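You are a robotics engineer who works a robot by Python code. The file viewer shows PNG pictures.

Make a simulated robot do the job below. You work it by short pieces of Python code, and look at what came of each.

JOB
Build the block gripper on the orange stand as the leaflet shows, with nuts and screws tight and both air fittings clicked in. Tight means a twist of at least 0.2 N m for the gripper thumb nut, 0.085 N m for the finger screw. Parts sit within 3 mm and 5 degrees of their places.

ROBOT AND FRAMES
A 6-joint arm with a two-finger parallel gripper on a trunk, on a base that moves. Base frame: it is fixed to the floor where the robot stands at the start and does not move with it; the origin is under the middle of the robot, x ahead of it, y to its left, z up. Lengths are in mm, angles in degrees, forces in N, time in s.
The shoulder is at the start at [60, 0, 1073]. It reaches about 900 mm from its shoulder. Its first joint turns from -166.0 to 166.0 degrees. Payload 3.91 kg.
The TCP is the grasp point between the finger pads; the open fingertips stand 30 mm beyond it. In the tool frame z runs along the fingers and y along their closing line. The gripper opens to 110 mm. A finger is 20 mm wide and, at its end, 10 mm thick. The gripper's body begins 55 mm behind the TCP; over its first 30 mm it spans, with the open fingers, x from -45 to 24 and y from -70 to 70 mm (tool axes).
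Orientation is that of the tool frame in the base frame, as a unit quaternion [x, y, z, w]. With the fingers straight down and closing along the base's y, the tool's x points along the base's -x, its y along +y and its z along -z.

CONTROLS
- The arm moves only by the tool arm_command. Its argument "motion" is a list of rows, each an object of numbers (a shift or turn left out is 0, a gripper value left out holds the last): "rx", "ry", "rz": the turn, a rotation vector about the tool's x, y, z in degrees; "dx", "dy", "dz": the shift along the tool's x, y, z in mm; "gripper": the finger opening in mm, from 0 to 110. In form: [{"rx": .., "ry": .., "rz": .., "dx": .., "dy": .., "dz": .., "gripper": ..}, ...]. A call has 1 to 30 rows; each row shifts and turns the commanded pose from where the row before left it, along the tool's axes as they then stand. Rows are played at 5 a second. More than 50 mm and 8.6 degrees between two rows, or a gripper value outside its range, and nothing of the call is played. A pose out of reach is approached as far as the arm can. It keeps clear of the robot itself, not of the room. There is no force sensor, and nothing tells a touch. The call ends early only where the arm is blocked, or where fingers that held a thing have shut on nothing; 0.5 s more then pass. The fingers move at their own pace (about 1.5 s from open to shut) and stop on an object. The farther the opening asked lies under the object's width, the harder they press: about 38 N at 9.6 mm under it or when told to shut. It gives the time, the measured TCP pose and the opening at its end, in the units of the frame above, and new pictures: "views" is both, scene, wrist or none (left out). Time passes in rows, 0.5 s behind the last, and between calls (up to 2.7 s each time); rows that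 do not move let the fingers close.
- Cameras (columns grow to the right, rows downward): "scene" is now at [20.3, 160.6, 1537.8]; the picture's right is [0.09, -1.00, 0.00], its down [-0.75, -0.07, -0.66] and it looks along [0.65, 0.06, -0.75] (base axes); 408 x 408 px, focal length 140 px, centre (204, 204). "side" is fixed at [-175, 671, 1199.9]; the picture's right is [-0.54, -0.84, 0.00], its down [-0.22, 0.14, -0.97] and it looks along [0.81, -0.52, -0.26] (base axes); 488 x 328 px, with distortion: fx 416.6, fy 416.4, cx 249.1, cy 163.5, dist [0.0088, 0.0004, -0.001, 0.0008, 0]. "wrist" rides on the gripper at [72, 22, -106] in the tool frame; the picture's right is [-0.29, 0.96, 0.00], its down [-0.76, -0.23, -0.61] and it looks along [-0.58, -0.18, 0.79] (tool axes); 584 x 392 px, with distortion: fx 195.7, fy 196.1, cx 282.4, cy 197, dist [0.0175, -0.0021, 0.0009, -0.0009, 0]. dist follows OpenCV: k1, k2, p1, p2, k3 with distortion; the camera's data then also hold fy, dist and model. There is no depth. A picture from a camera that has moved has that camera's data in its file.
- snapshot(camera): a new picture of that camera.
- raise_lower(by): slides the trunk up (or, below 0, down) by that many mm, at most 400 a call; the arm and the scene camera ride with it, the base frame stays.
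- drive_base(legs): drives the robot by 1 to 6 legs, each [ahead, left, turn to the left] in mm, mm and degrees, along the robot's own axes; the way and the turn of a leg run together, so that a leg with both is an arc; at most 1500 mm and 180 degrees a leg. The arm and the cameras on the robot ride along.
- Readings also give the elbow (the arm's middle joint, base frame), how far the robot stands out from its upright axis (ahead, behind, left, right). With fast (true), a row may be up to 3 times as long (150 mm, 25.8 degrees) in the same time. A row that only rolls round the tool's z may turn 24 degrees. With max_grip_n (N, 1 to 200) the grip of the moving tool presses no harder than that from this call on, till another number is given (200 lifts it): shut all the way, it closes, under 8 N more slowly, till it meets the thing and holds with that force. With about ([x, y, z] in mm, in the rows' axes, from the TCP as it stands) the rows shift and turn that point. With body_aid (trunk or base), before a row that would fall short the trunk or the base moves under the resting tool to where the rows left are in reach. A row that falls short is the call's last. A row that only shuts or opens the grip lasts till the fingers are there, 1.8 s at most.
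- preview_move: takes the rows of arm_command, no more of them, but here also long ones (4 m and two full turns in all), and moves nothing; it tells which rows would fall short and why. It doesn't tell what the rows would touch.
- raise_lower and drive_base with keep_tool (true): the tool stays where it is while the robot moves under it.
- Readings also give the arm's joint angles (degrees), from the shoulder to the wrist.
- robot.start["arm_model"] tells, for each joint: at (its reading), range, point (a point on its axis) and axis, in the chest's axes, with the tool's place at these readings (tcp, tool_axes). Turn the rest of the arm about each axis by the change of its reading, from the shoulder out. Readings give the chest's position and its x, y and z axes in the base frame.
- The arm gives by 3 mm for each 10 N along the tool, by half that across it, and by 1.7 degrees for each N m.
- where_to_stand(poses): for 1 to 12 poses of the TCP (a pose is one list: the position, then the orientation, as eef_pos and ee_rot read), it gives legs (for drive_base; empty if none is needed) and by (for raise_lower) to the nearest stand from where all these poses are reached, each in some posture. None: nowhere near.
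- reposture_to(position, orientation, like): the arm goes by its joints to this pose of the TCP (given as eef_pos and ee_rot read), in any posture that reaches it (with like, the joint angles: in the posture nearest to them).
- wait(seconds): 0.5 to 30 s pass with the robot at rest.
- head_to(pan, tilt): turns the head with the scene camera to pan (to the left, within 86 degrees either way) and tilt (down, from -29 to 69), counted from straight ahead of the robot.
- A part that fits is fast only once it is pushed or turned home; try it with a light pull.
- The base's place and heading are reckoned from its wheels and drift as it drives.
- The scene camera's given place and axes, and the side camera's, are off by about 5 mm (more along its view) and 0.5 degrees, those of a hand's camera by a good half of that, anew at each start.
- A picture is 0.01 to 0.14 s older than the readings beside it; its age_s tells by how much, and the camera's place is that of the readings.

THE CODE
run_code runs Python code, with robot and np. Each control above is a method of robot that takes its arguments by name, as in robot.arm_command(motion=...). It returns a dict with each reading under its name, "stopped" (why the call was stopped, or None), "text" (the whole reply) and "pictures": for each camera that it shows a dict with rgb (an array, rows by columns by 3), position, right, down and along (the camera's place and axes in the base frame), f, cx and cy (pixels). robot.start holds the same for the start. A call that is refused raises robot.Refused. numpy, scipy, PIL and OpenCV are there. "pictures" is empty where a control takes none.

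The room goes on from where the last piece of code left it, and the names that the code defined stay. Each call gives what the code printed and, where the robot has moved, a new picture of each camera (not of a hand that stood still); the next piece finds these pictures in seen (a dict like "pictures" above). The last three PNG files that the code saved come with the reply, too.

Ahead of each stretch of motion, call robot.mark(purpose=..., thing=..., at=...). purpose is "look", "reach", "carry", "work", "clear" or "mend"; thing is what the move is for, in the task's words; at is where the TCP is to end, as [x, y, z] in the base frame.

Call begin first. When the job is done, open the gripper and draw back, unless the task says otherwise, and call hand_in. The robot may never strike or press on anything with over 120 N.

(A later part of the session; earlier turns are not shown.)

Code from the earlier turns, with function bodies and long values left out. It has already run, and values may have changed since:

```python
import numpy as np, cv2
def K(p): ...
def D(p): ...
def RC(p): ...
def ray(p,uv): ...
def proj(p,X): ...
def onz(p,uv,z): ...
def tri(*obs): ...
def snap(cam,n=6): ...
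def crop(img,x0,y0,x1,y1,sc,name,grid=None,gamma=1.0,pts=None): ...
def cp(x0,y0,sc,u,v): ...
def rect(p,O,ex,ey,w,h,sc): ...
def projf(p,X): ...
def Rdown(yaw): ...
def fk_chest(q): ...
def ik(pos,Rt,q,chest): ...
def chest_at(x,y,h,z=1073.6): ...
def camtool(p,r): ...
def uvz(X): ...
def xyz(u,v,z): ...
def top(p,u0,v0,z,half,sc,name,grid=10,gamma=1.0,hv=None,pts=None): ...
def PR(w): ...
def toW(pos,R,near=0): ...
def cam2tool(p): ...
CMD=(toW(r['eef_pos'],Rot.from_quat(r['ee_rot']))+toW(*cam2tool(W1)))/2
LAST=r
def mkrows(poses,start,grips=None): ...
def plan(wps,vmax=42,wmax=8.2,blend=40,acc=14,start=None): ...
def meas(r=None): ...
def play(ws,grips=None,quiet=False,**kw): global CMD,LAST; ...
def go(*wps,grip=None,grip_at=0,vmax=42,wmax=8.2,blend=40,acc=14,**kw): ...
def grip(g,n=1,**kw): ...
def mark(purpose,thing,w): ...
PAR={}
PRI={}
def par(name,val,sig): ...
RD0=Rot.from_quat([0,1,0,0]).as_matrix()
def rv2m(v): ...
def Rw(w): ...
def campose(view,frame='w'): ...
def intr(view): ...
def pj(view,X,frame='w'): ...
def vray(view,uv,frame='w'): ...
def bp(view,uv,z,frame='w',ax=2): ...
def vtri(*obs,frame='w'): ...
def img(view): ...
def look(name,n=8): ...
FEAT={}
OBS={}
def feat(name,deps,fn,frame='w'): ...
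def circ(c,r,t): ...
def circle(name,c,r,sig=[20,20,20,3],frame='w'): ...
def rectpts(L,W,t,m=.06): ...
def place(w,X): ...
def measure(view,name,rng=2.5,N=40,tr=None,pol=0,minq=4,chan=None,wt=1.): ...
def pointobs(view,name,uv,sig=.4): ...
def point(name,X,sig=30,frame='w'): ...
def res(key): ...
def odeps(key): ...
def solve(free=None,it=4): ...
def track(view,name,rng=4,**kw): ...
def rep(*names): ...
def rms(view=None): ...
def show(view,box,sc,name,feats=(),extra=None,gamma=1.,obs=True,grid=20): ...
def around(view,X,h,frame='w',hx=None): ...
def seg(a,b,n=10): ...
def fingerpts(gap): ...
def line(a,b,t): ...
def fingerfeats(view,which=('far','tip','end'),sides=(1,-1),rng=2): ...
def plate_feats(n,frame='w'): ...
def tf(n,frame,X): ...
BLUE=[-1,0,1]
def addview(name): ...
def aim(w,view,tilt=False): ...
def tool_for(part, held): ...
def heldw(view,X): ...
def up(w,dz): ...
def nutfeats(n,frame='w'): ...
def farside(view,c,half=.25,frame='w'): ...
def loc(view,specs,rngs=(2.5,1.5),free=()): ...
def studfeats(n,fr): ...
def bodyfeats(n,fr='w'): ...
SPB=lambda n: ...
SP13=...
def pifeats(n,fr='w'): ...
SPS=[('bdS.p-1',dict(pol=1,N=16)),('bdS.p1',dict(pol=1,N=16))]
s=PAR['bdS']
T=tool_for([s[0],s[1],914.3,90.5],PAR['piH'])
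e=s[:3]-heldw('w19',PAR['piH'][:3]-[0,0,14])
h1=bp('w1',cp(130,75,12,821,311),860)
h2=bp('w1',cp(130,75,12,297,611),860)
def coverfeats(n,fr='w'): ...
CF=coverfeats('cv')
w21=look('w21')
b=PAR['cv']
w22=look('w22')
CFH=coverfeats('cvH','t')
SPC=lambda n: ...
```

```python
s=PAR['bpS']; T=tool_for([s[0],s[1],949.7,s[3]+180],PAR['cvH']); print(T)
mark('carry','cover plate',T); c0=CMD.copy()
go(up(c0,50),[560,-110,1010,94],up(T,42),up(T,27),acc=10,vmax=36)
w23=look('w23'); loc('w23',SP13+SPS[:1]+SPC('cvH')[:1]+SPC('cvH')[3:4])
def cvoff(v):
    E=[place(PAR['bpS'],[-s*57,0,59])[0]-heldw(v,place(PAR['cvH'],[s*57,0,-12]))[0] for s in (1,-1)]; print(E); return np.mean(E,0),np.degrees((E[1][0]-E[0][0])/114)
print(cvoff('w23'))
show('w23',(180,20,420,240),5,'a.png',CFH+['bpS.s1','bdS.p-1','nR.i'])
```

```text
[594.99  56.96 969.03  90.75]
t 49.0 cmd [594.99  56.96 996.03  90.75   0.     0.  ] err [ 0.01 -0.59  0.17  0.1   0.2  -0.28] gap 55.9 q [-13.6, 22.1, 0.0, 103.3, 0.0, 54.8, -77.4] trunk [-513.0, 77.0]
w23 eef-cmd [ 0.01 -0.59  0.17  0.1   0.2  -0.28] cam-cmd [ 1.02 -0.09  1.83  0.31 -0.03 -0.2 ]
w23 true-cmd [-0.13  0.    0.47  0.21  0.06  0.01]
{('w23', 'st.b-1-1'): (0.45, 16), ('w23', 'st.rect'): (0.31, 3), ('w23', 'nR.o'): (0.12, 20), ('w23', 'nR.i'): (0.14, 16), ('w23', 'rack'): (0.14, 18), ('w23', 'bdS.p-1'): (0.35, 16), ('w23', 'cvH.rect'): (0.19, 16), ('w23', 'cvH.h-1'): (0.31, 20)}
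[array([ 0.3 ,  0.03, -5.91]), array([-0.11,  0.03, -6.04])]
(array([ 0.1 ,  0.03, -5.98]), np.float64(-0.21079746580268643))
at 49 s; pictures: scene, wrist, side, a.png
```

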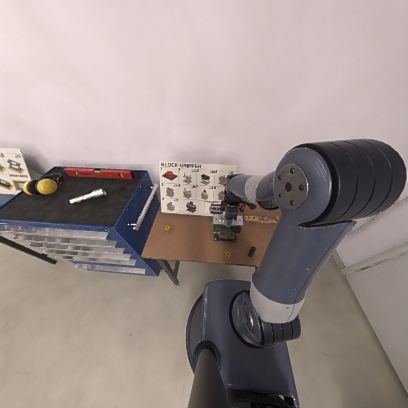

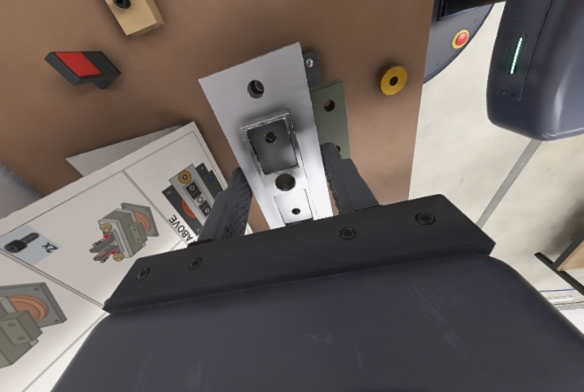

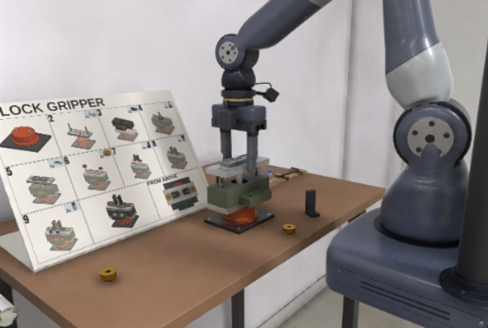

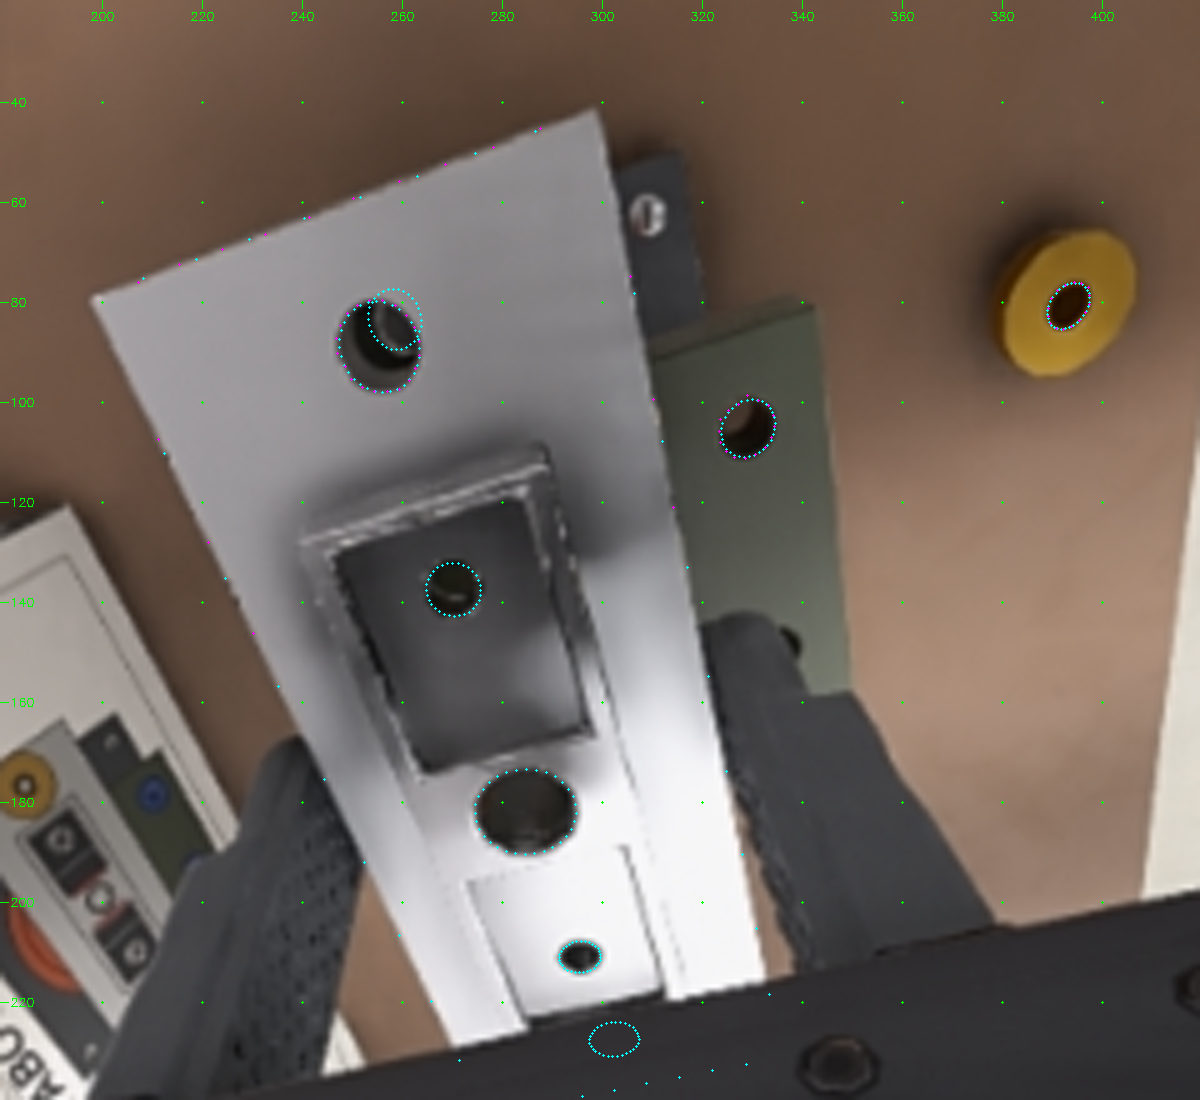

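```python
c=aim(T,'w23')
go(up(c,23),up(c,14),vmax=4,acc=3,blend=2)
if meas()[2]-CMD[2]<2.8: go(up(c,-1),vmax=6,acc=4)
w24=look('w24'); loc('w24',SP13[:4]+SPS[:1]); print(T, cvoff('w24'))
show('w24',(180,20,420,240),4,'a.png',CFH+['bpS.s1','bdS.p-1','nR.i'])
show('w24.s',(195,145,280,220),10,'b.png')
```

```text
t 50.1 cmd [595.12  56.96 982.56  90.54   0.     0.  ] err [ 0.98  0.21  0.44  0.15  0.02 -0.41] gap 55.9 q [-13.5, 23.6, 0.0, 104.1, 0.1, 52.6, -77.2] trunk [-513.0, 77.0]
t 51.2 cmd [595.12  56.96 967.56  90.54   0.     0.  ] err [-0.7   0.86  0.64 -0.01  0.02 -0.41] gap 55.9 q [-13.5, 25.4, 0.0, 104.9, 0.1, 50.0, -77.2] trunk [-513.0, 77.0]
w24 eef-cmd [-0.7   0.86  0.64 -0.01  0.02 -0.41] cam-cmd [ 0.89 -0.99  1.52  0.15 -0.09 -0.36]
w24 true-cmd [-0.6  -0.2   0.59  0.   -0.03 -0.08]
{('w24', 'st.b-1-1'): (0.57, 15), ('w24', 'st.rect'): (0.42, 2), ('w24', 'nR.o'): (0.11, 20), ('w24', 'nR.i'): (0.14, 16), ('w24', 'bdS.p-1'): (0.2, 15)}
[array([ 0.27,  0.19, 22.34]), array([ 0.69,  0.19, 22.4 ])]
[594.99  56.96 969.03  90.75] (array([ 0.48,  0.19, 22.37]), np.float64(0.2099094854157509))
at 51 s; pictures: scene, wrist, side, a.png, b.png
```

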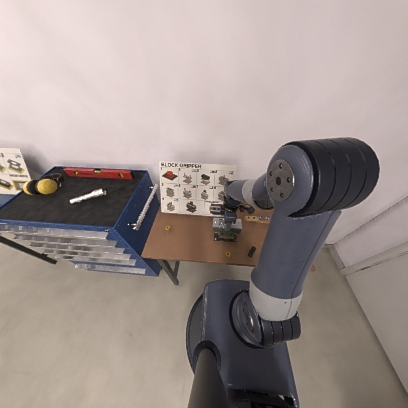

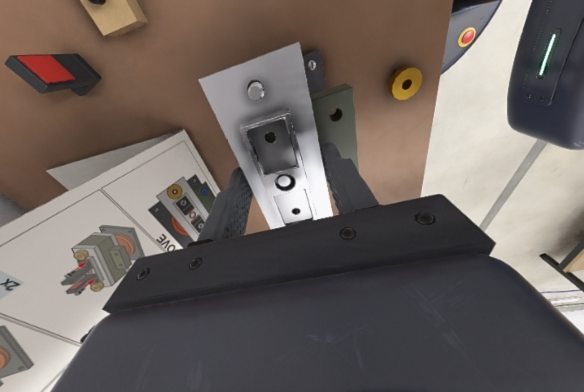

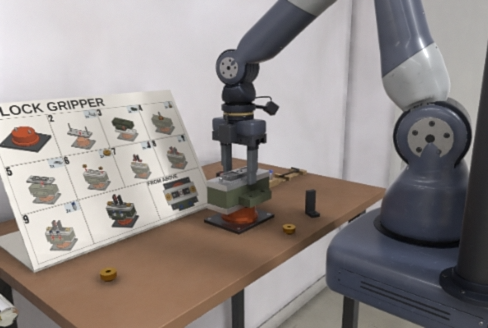

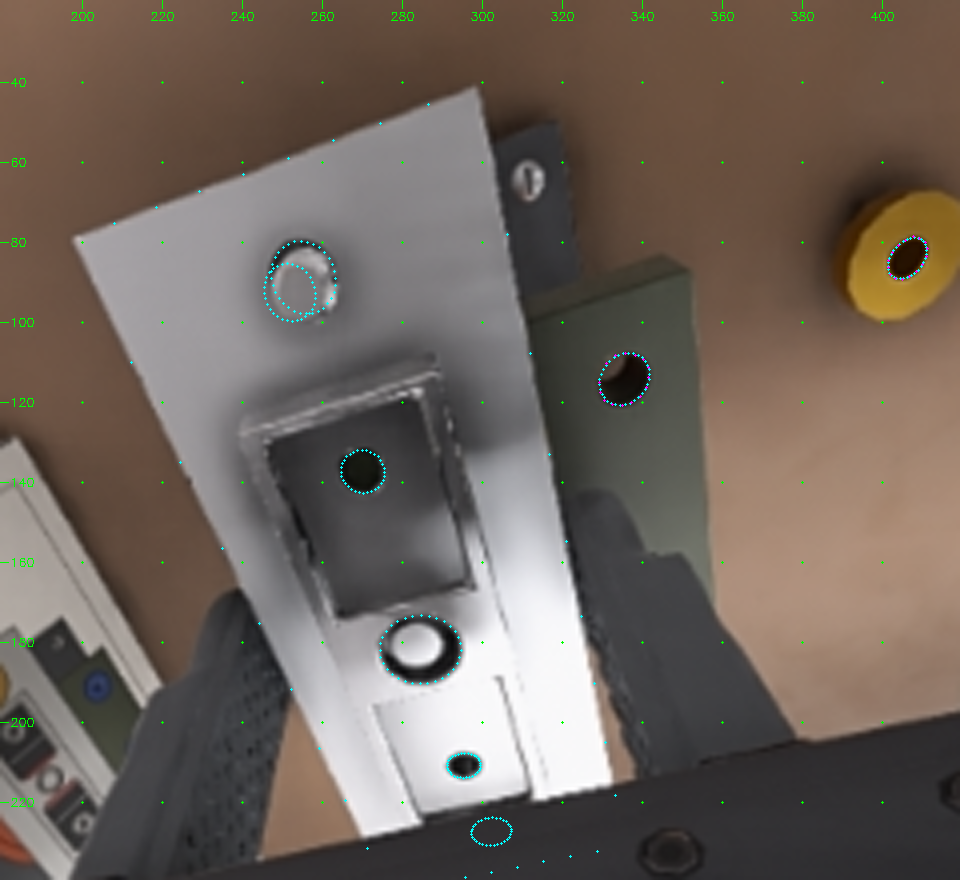

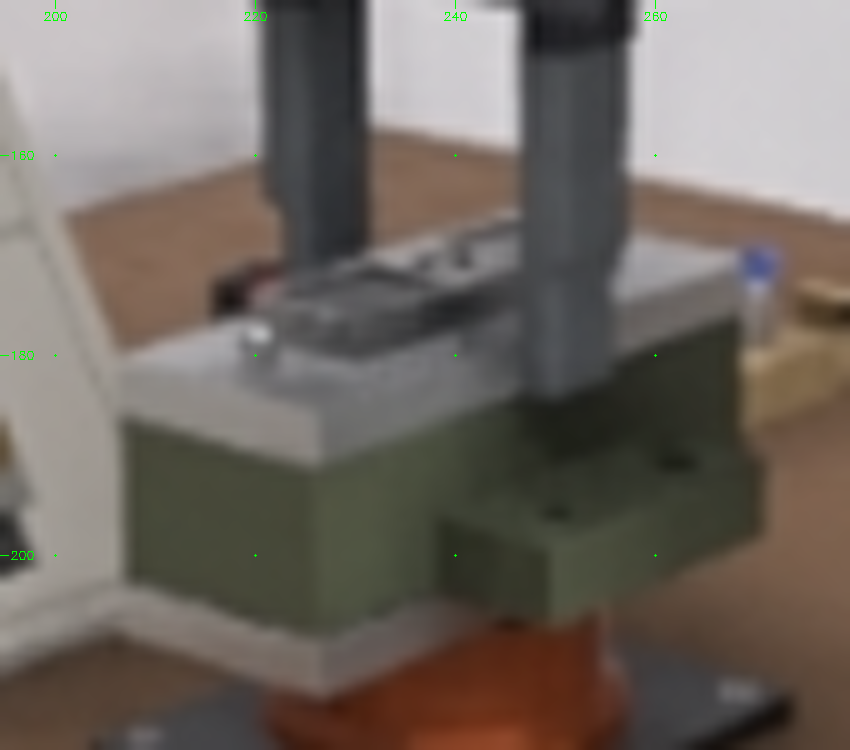

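```python
mark('clear','cover plate',up(CMD,30))
play([up(CMD,-.5),up(CMD,0),up(CMD,8),up(CMD,22),up(CMD,32)],[70,None,None,None,None])
w25=look('w25')
par('cvS',[594.5,57.6,948.6,90.5],[1,1,2,1]); CFS=coverfeats('cvS')
SPCS=[('cvS.rect',dict(tr=[(.3,.95)])),('cvS.c',dict(pol=1,N=20)),('cvS.t1',dict(pol=1,N=20)),('cvS.t-1',dict(pol=1,N=20))]
loc('w25',SP13+SPS[:1]+SPCS,free=['cvS']); solve(); rep('cvS','bdS','bpS','nR','cvdim2','mount')
show('w25',(200,30,350,230),6,'a.png',CFS+['bpS.s1','bpS.s-1'])
t=np.arange(24)/24; n=PAR['nR']; n2=PAR['nL']
show('w25.s',(278,218,300,240),30,'b.png',extra=pj('w25.s',np.vstack([circ(n,12.8,t),circ(up(n,-9),12.8,t),circ(up(n,-15.5),9,t)])),gamma=.7)
show('w25.s',(95,262,122,287),28,'c.png',extra=pj('w25.s',np.vstack([circ(n2,12.8,t),circ(up(n2,-9),12.8,t),circ(up(n2,-15.5),9,t)])),gamma=.7)
```

```text
t 52.9 cmd [595.12  56.96 999.56  90.54   0.     0.  ] err [-0.48 -2.05 -0.86 -0.1  -0.07  0.09] gap 69.7 q [-13.5, 21.5, 0.0, 103.5, 0.0, 54.9, -77.1] trunk [-513.0, 77.0]
w25 eef-cmd [-0.48 -2.05 -0.86 -0.1  -0.07  0.09] cam-cmd [ 1.26 -0.73  0.02  0.21 -0.04  0.11]
w25 true-cmd [-0.94 -1.29 -0.17  0.03 -0.04  0.29]
{('w25', 'st.b-1-1'): (0.41, 16), ('w25', 'st.rect'): (0.44, 3), ('w25', 'nR.o'): (0.14, 20), ('w25', 'nR.i'): (0.12, 16), ('w25', 'rack'): (0.14, 18), ('w25', 'bdS.p-1'): (0.45, 16), ('w25', 'cvS.rect'): (0.24, 26), ('w25', 'cvS.c'): (0.13, 20), ('w25', 'cvS.t1'): (0.12, 20), ('w25', 'cvS.t-1'): (0.32, 20)}
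cvS [594.8   57.44 948.72  90.43] +- [0.16 0.2  0.46 0.09]
bdS [594.93  57.23 937.43  90.58] +- [0.14 0.18 0.45 0.09]
bpS [595.04  57.8  900.26 -89.34] +- [0.15 0.15 0.4  0.09]
nR [473.14  46.14 863.64] +- [0.19 0.16 0.41]
cvdim2 [30.99  5.9   3.26  6.94  9.86] +- [0.06 0.15 0.02 0.03 0.16]
mount [-1.93 -2.28  3.15  0.03  0.08 -0.09 -0.38 -0.61] +- [0.18 0.15 0.32 0.06 0.05 0.03 0.16 0.2 ]
at 53 s; pictures: scene, wrist, side, a.png, b.png, c.png
```

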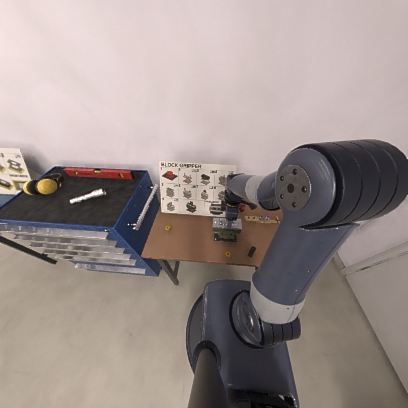

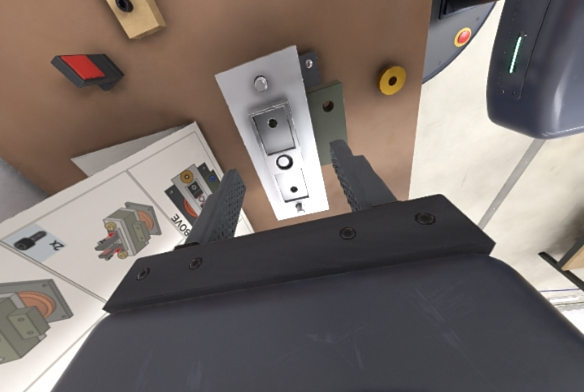

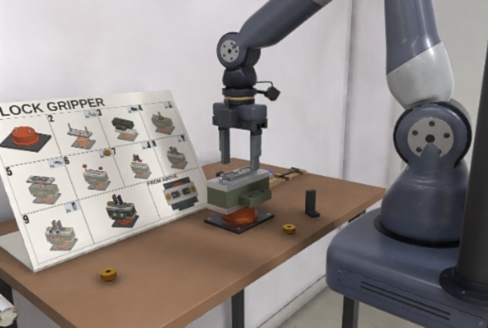

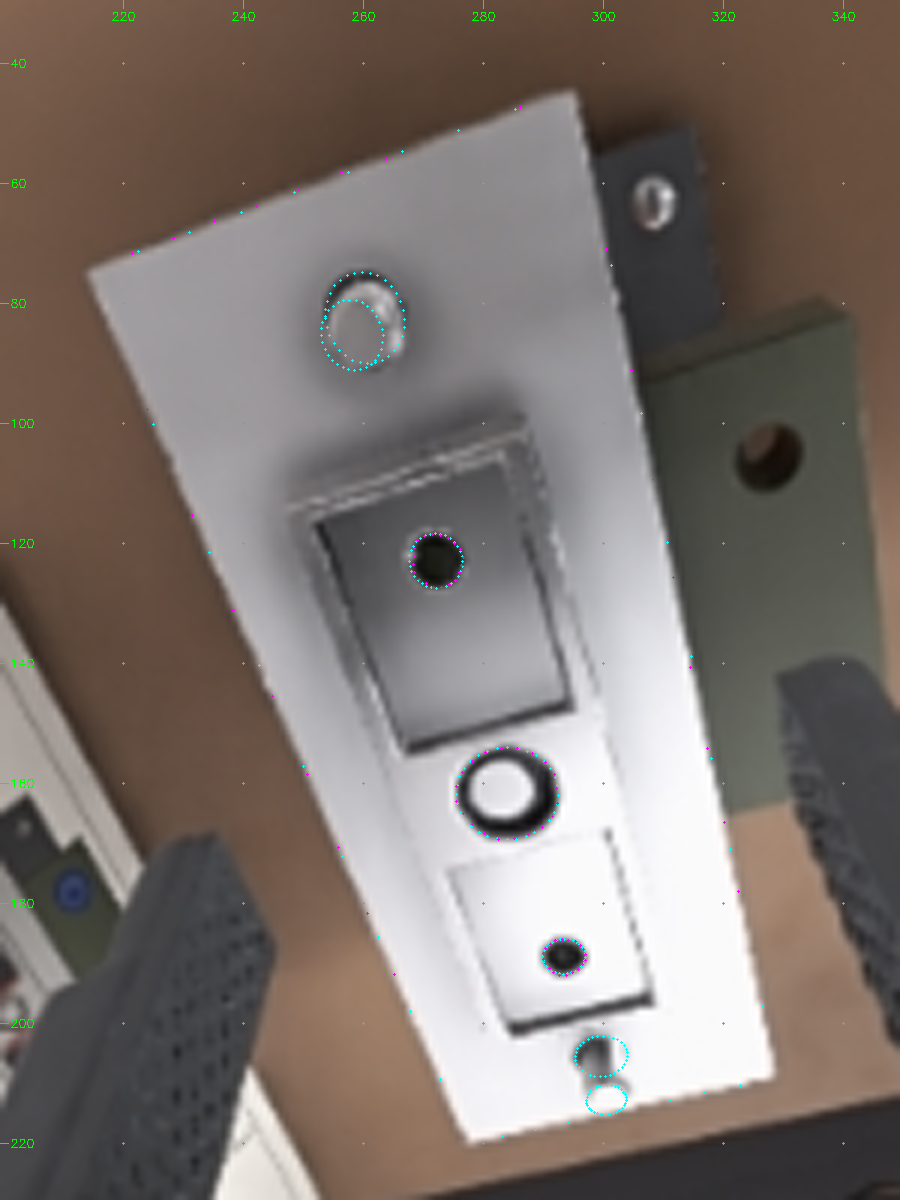

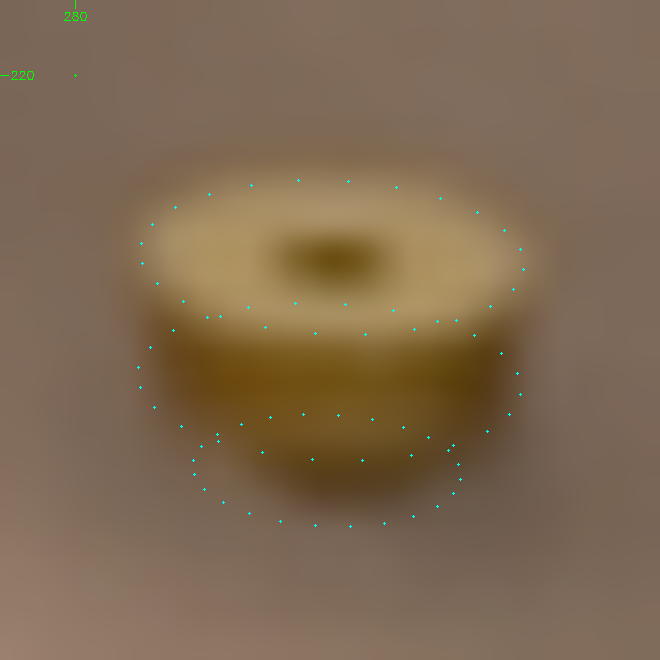

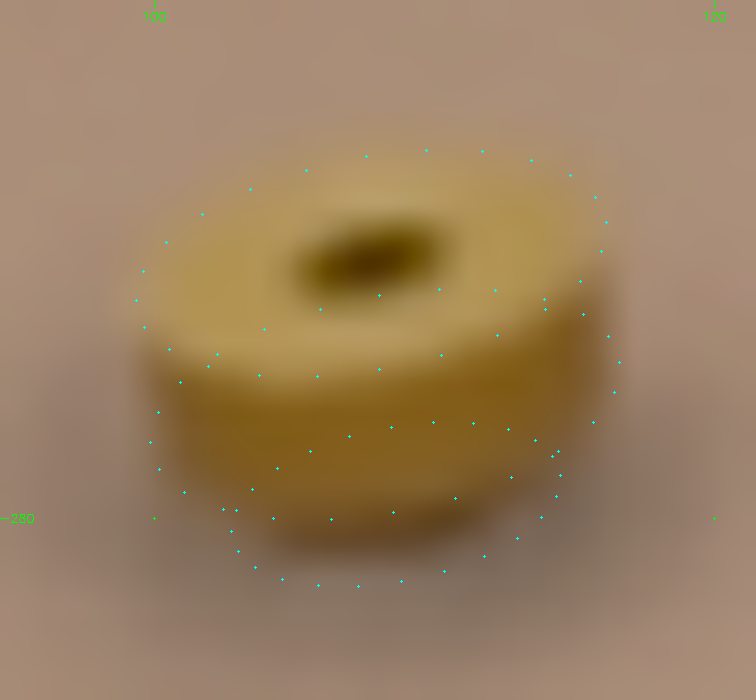

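```python
n=PAR['nR']; mark('reach','thumb nut',[n[0],n[1],888])
go([520,50,1003,112],[n[0],n[1],960,134],[n[0],n[1],903,135],grip=42,blend=35,acc=12,vmax=38)
w26=look('w26')
def SPN(v,n): return [(n+'.o',dict(tr=farside(v,PAR[n],.3,FEAT[n+'.o'][2]))),(n+'.i',dict(pol=1,N=16))]
loc('w26',SPN('w26','nR')); print(PAR['@w26'])
show('w26',(200,90,360,220),6,'a.png',['nR.o','nR.i'])
```

```text
t 55.1 cmd [473.14  46.14 903.   135.     0.     0.  ] err [-0.34  0.63  0.5   0.01  0.19 -0.31] gap 41.9 q [-18.1, 23.0, 0.0, 129.2, -0.5, 28.1, -116.6] trunk [-513.0, 77.0]
w26 eef-cmd [-0.34  0.63  0.5   0.01  0.19 -0.31] cam-cmd [ 0.84  0.26  0.92  0.17 -0.05 -0.39]
w26 true-cmd [ 0.13 -0.13 -0.15  0.06  0.07 -0.25]
{('w26', 'nR.o'): (0.17, 24), ('w26', 'nR.i'): (0.13, 16)}
[473.27  46.01 902.85 135.06   0.07  -0.25]
at 55 s; pictures: scene, wrist, side, a.png
```

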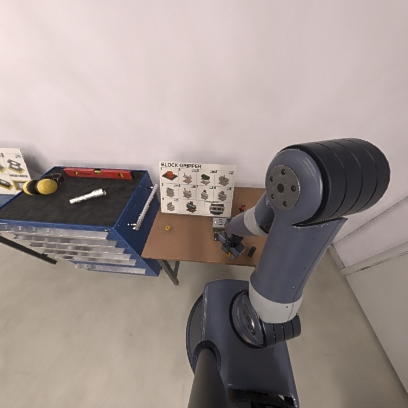

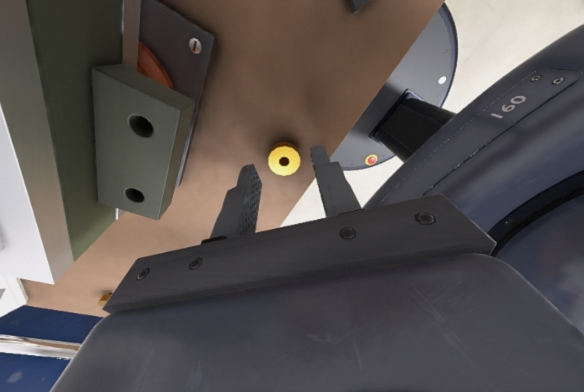

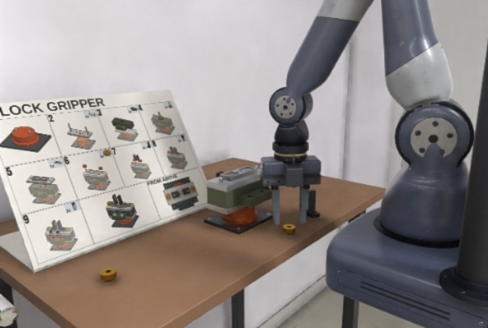

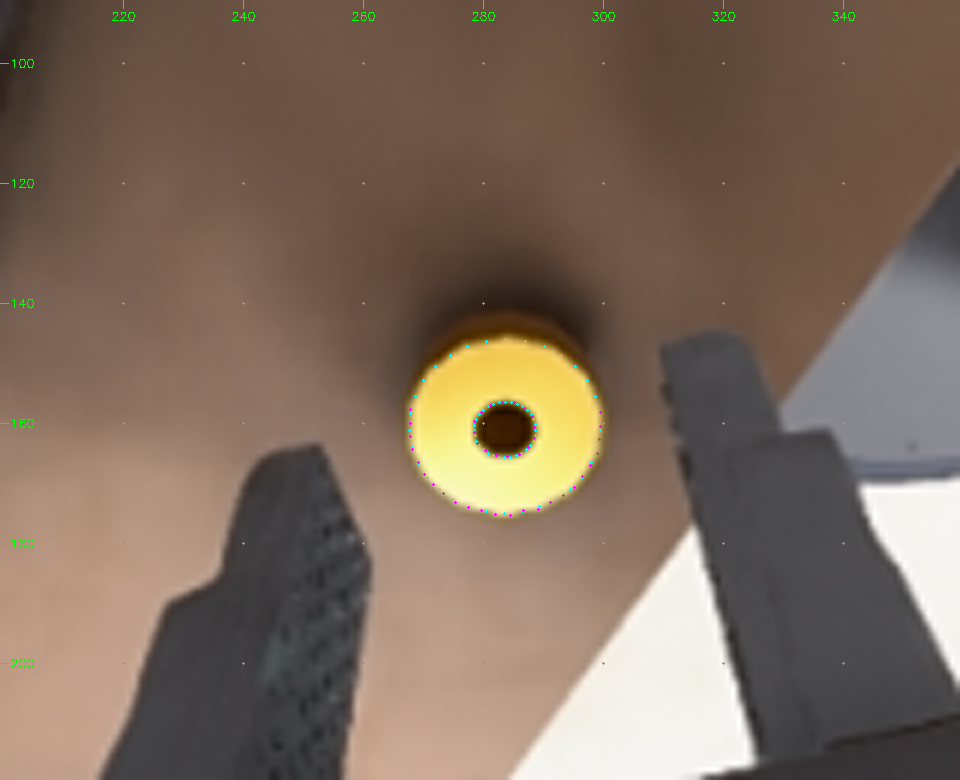

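```python
loc('w26',SPN('w26','nR')+SPS+[('st.b-1-1',dict(pol=-1,N=16,wt=.6))])
n=PAR['nR']; go(aim([n[0],n[1],n[2]+23.8,135],'w26'),grip=34,acc=6)
grip(0,2,max_grip_n=25)
w27=look('w27')
par('nH',[0,0,-24],[3,3,1.5]); nutfeats('nH','t')
SPNH=lambda n:[(n+'.o',dict(tr=[(-.1,.12),(.42,.65)],chan=[1,0,-1],pol=-1)),(n+'.i',dict(pol=1,N=16))]
loc('w27',SPNH('nH')+SPS,free=['nH']); rep('nH'); print(heldw('w27',PAR['nH']),PAR['nR'])
SR=place(PAR['bpS'],[57,0,57.5])[0]; SL=place(PAR['bpS'],[-57,0,57.5])[0]; print(SR,SL)
if 23<LAST['finger_gap']<27:
    T=tool_for([SR[0],SR[1],SR[2]+15,172],np.r_[PAR['nH'],0]); mark('carry','thumb nut',T); c0=CMD.copy()
    go([c0[0],c0[1],1015,140],[T[0],T[1],1018,172],up(T,5),acc=10,vmax=36,blend=50)
    w28=look('w28')
    show('w28',(150,30,420,240),5,'a.png',CFS+['nH.o','nH.i','bdS.p1','bdS.p-1'])
```

```text
w26 true-cmd [-0.13  0.02 -0.3   0.08  0.23 -0.18]
{('w26', 'nR.o'): (0.23, 24), ('w26', 'nR.i'): (0.12, 16), ('w26', 'bdS.p-1'): (0.44, 16), ('w26', 'bdS.p1'): (0.45, 16), ('w26', 'st.b-1-1'): (0.4, 16)}
t 56.0 cmd [473.27  46.12 887.74 134.92   0.     0.  ] err [-0.19 -1.44 -1.64  0.09  0.19 -0.31] gap 34.0 q [-17.8, 26.4, 0.0, 129.6, -0.6, 24.4, -116.8] trunk [-513.0, 77.0]
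t 57.5 cmd [473.27  46.12 887.74 134.92   0.     0.  ] err [-1.54 -0.06  0.16  0.09  0.08  0.14] gap 25.1 q [-17.8, 26.1, 0.0, 129.9, -0.1, 23.8, -117.4] trunk [-513.0, 77.0]
w27 eef-cmd [-1.54 -0.06  0.16  0.09  0.08  0.14] cam-cmd [ 0.12 -1.01  1.35  0.24  0.03  0.06]
w27 true-cmd [-0.77 -0.42  0.74  0.16  0.04  0.09]
{('w27', 'nH.o'): (0.24, 13), ('w27', 'nH.i'): (0.19, 16), ('w27', 'bdS.p-1'): (0.49, 16), ('w27', 'bdS.p1'): (0.33, 16)}
nH [ -0.43   0.51 -21.02] +- [0.27 0.1  0.51]
[472.47  45.05 867.46] [473.14  46.14 863.64]
[595.7    0.8  957.76] [594.38 114.8  957.76]
t 60.0 cmd [595.35   1.37 998.78 172.     0.     0.  ] err [ 1.12 -0.27  1.02 -0.06 -0.01 -0.11] gap 25.1 q [-4.9, 20.4, 0.0, 105.0, -0.1, 54.5, -167.0] trunk [-513.0, 77.0]
w28 eef-cmd [ 1.12 -0.27  1.02 -0.06 -0.01 -0.11] cam-cmd [ 0.94 -0.42  1.33 -0.01  0.12 -0.11]
at 60 s; pictures: scene, wrist, side, a.png
```

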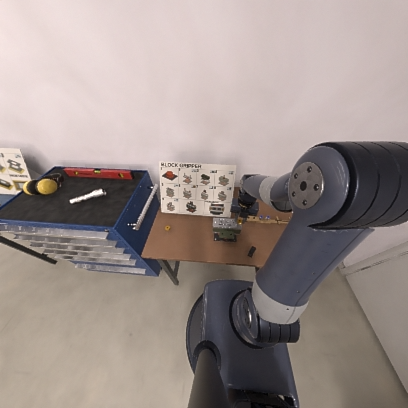

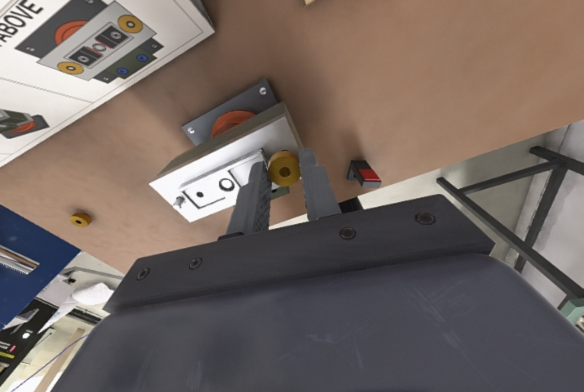

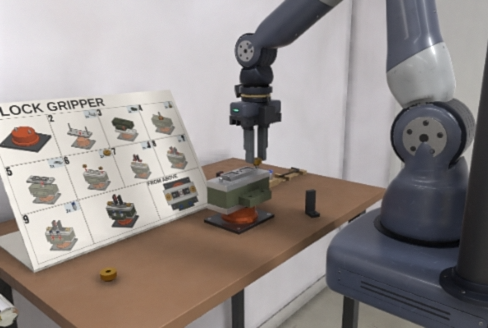

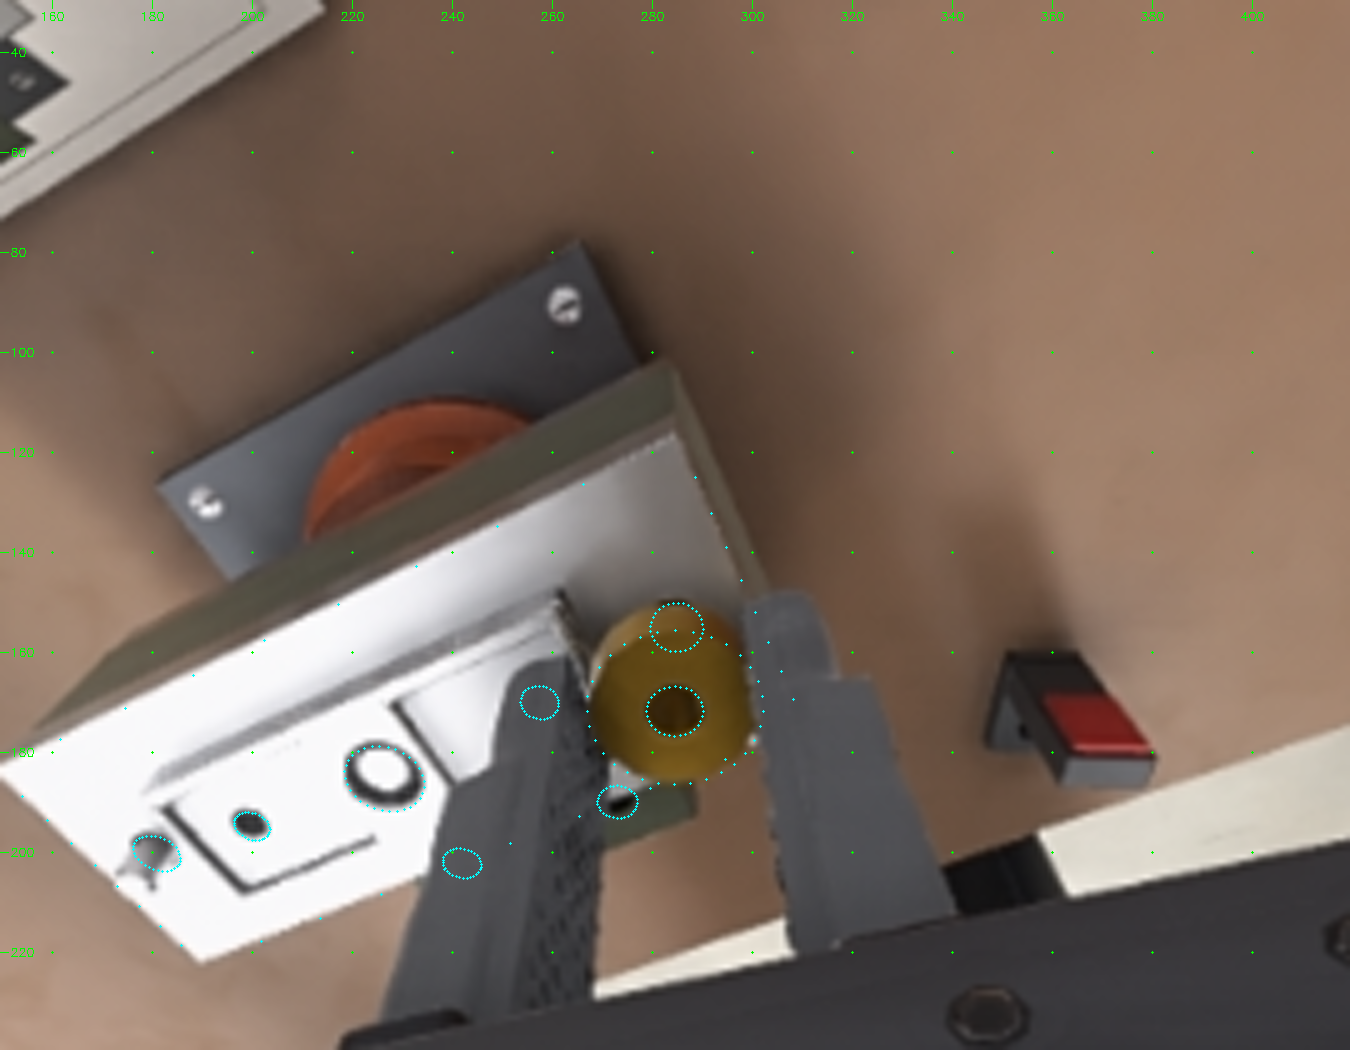

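```python
for k in [k for k in OBS if k[1].startswith('nH')]: OBS.pop(k)
par('nH',[1,0,-23.5],[3,.15,1.5])
SP28=[('cvS.rect',dict(tr=[(.78,1.33)])),('cvS.c',dict(pol=1,N=20)),('cvS.t1',dict(pol=1,N=20)),('st.b11',dict(pol=-1,N=16,wt=.6)),('st.b1-1',dict(pol=-1,N=16,wt=.6))]+SPN('w28','nL')
loc('w28',SP28+[('nH.o',dict(tr=[(-.08,.1)])),('nH.i',dict(pol=1,N=16))],free=['nH'])
loc('w27',[('nH.o',dict(tr=[(-.08,.1),(.35,.72)])),('nH.i',dict(pol=1,N=16))],rngs=(1.5,1.2),free=['nH']); solve(); rep('nH','nutdim','cvS','bpS','@w28','mount')
show('w27',(255,140,315,200),14,'a.png',['nH.o','nH.i'])
show('w28',(255,140,315,200),14,'b.png',['nH.o','nH.i'],gamma=.7)
t=np.arange(24)/24; n=heldw('w28',PAR['nH']); SR=place(PAR['bpS'],[57,0,57.5])[0]
show('w28.s',(240,145,275,180),24,'c.png',extra=np.vstack([pj('w28.s',np.vstack([circ(n,12.8,t),circ(up(n,-9),12.8,t),circ(up(n,-15),7,t),circ(SR,3.3,t)]))]),gamma=.7)
print(n,SR)
```

```text
w28 true-cmd [-0.17 -0.33  1.37 -0.17  0.3  -0.12]
{('w28', 'cvS.rect'): (0.19, 22), ('w28', 'cvS.c'): (0.22, 20), ('w28', 'cvS.t1'): (0.2, 20), ('w28', 'st.b11'): (0.3, 15), ('w28', 'st.b1-1'): (0.32, 16), ('w28', 'nL.o'): (0.32, 24), ('w28', 'nL.i'): (0.21, 16), ('w28', 'nH.o'): (0.21, 7), ('w28', 'nH.i'): (0.23, 16)}
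w27 true-cmd [-0.77 -0.41  0.74  0.16  0.04  0.09]
{('w27', 'bdS.p-1'): (0.49, 16), ('w27', 'bdS.p1'): (0.33, 16), ('w27', 'nH.o'): (0.19, 22), ('w27', 'nH.i'): (0.14, 16)}
nH [  0.88   0.07 -23.61] +- [0.24 0.08 0.48]
nutdim [12.78  4.11] +- [0.02 0.01]
cvS [595.06  57.69 948.41  90.37] +- [0.14 0.17 0.38 0.08]
bpS [595.    57.77 900.29 -89.31] +- [0.14 0.14 0.38 0.09]
@w28 [595.7    1.14 999.97 171.88   0.12  -0.07] +- [0.21 0.19 0.27 0.04 0.07 0.05]
mount [-2.18 -2.32  3.21  0.09  0.11 -0.09 -0.21 -0.58] +- [0.15 0.13 0.31 0.05 0.04 0.03 0.14 0.19]
[594.86   1.15 976.36] [595.69   0.78 957.79]
at 60 s; pictures: a.png, b.png, c.png
```

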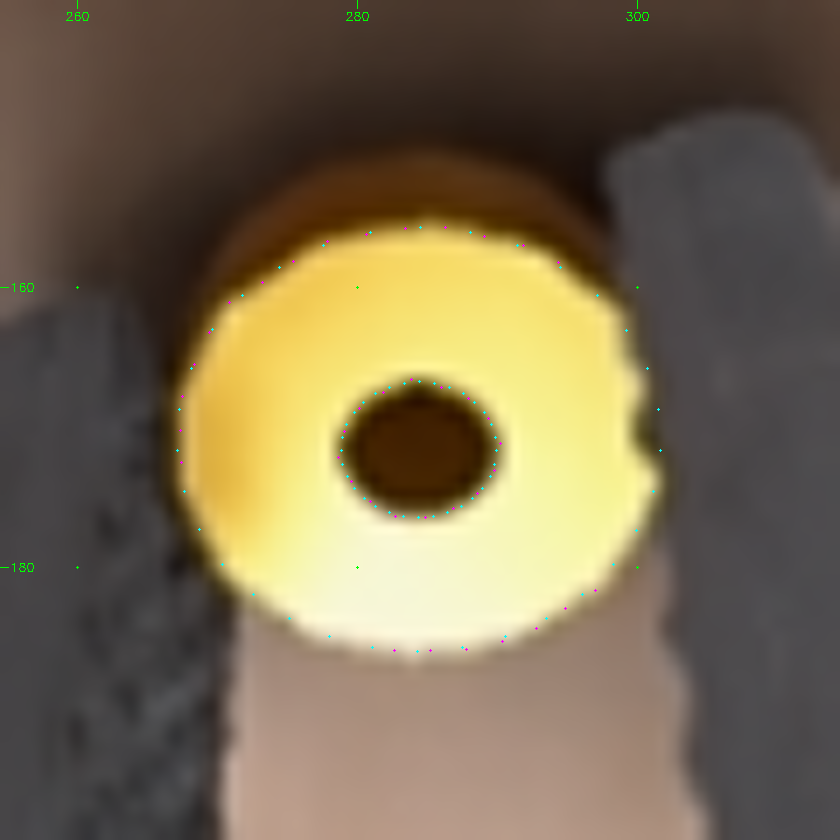

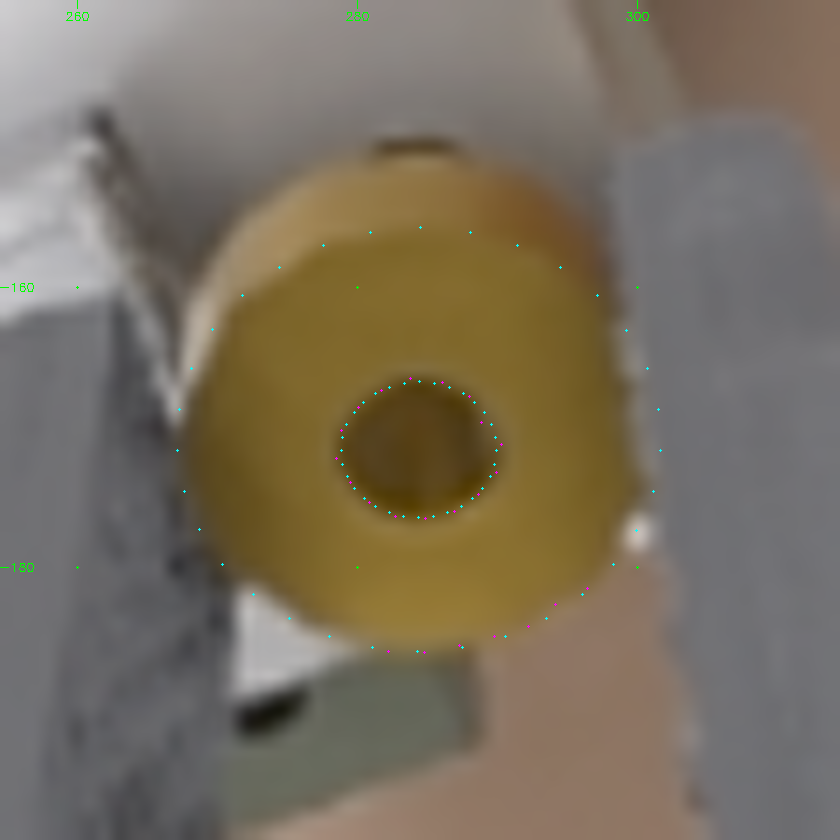

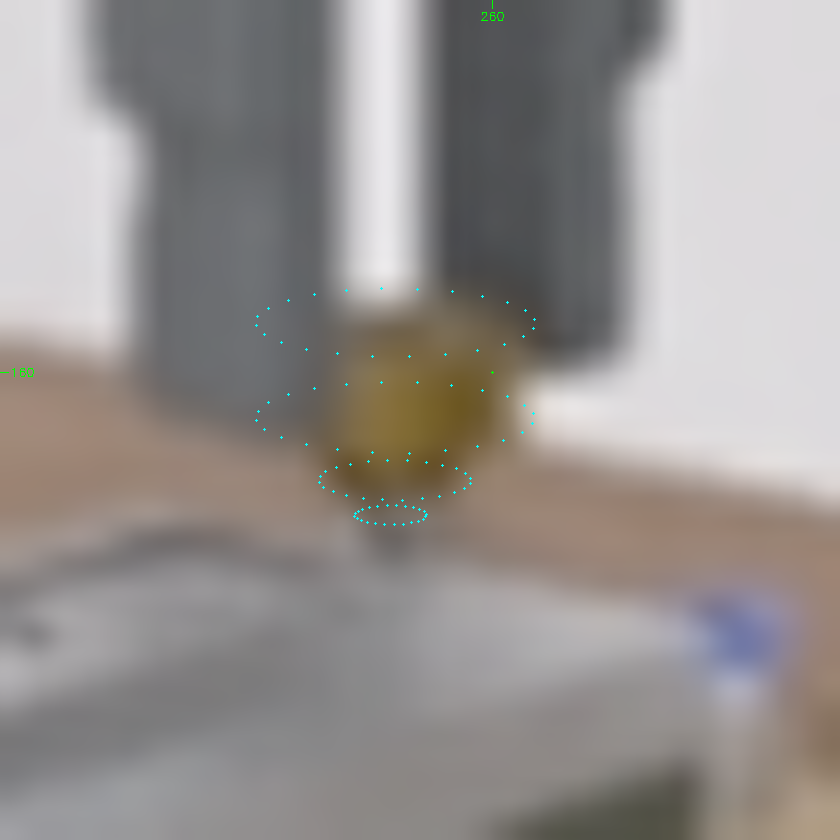

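```python
c=CMD.copy(); c[0]+=.7; c[1]-=.4
go(up(c,-2),up(c,-7.5),vmax=2.5,acc=2,blend=1)
w29=look('w29'); loc('w29',SP28)
def nut_now(v,stud,z0=-23.6):
    """fit the nut's top face in view v; returns its pose in the upright tool frame and in the world"""
    nm='n@'+v; par(nm,[0,0,z0],[3,3,3]); nutfeats(nm,'t')
    for rg in (2.5,1.3):
        track(v,nm+'.i',rg,pol=1,N=20); solve([nm],2); track(v,nm+'.o',1.3,tr=[(-.08,.1)]); solve([nm],2)
    c=pj(v,PAR[nm]@RD0,'t')[0]; o,d=vray(v,c); s=(stud[:2]-o[:2])@d[:2]/(d[:2]@d[:2]); X=o+s*d
    for k in [k for k in OBS if k[1].startswith(nm)]: OBS.pop(k)
    return c,X
print(nut_now('w28',SR),nut_now('w29',SR),PAR['@w29'])
show('w29',(235,120,335,220),9,'a.png',['nH.o','nH.i'],gamma=.7)
```

```text
t 61.0 cmd [596.05   0.97 991.28 172.     0.     0.  ] err [-0.66  0.69  1.82 -0.18 -0.11  0.01] gap 25.1 q [-4.8, 21.4, 0.0, 105.3, 0.0, 53.3, -167.1] trunk [-513.0, 77.0]
w29 eef-cmd [-0.66  0.69  1.82 -0.18 -0.11  0.01] cam-cmd [ 0.9  -0.12  1.09 -0.03 -0.05  0.02]
w29 true-cmd [ 0.46 -0.21  1.   -0.14  0.03 -0.06]
{('w29', 'cvS.rect'): (0.16, 22), ('w29', 'cvS.c'): (0.22, 20), ('w29', 'cvS.t1'): (0.15, 20), ('w29', 'st.b11'): (0.24, 16), ('w29', 'st.b1-1'): (0.19, 16), ('w29', 'nL.o'): (0.15, 24), ('w29', 'nL.i'): (0.19, 16)}
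(array([284.32, 171.69]), array([595.73,   0.86, 977.92])) (array([284.43, 171.61]), array([595.68,   0.77, 968.63])) [596.51   0.77 992.28 171.86   0.03  -0.06]
at 61 s; pictures: scene, wrist, side, a.png
```

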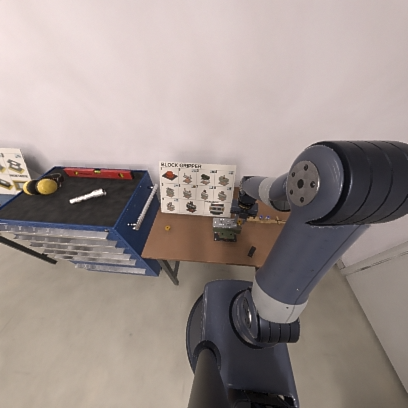

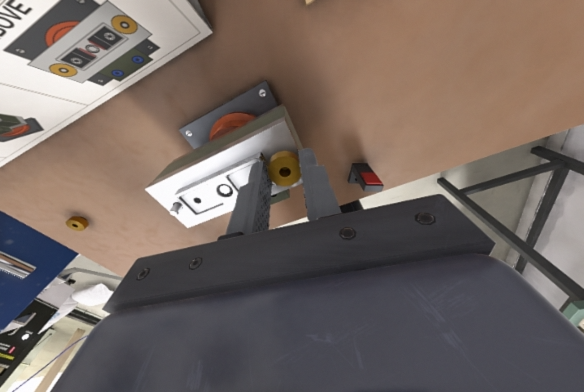

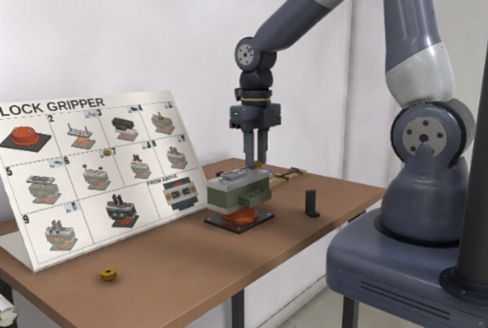

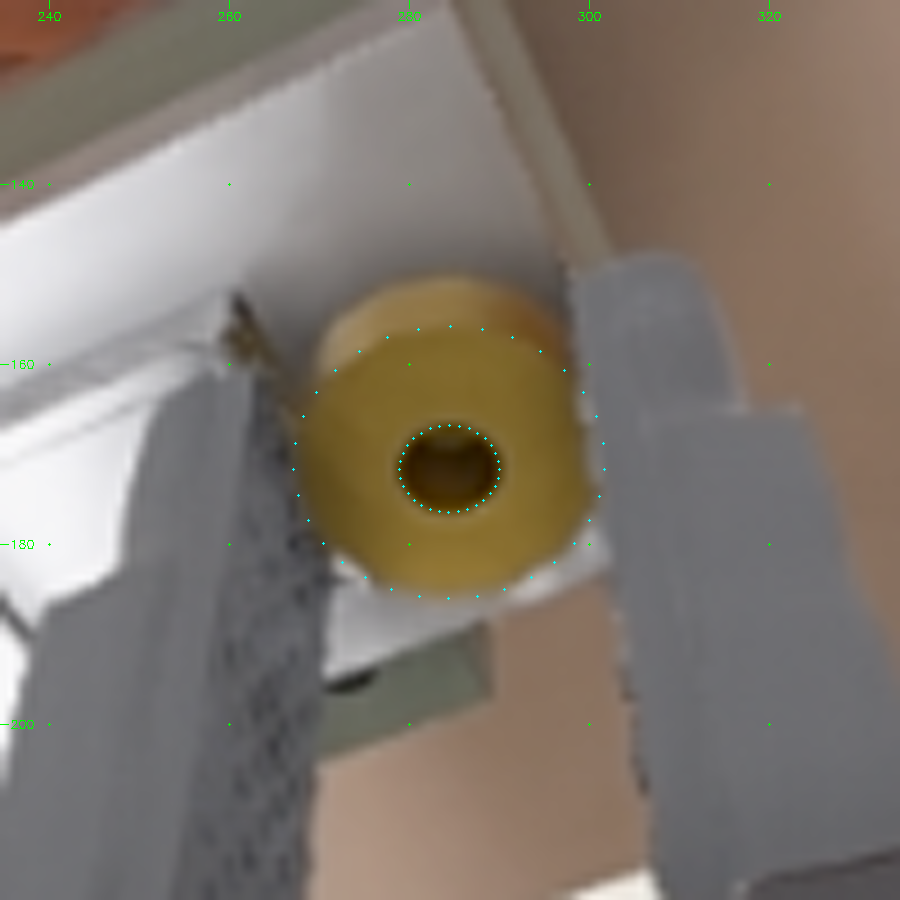

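```python
go(up(CMD,-2.6),vmax=2,acc=2)
w30=look('w30'); loc('w30',SP28); print(nut_now('w30',SR),PAR['@w30'])
```

```text
t 61.5 cmd [596.05   0.97 988.68 172.     0.     0.  ] err [-0.66  0.69  4.42 -0.18 -0.01 -0.11] gap 25.1 q [-4.9, 21.5, 0.0, 105.2, -0.1, 53.3, -167.0] trunk [-513.0, 77.0]
w30 eef-cmd [-0.66  0.69  4.42 -0.18 -0.01 -0.11] cam-cmd [ 0.91 -0.12  3.7  -0.03  0.   -0.05]
w30 true-cmd [ 0.37 -0.12  3.4  -0.15  0.08 -0.06]
{('w30', 'cvS.rect'): (0.19, 22), ('w30', 'cvS.c'): (0.21, 20), ('w30', 'cvS.t1'): (0.13, 20), ('w30', 'st.b11'): (0.25, 16), ('w30', 'st.b1-1'): (0.2, 16), ('w30', 'nL.o'): (0.17, 24), ('w30', 'nL.i'): (0.19, 16)}
(array([284.43, 171.65]), array([595.7 ,   0.81, 968.64])) [596.42   0.85 992.08 171.85   0.08  -0.06]
at 62 s; pictures: scene, wrist, side
```

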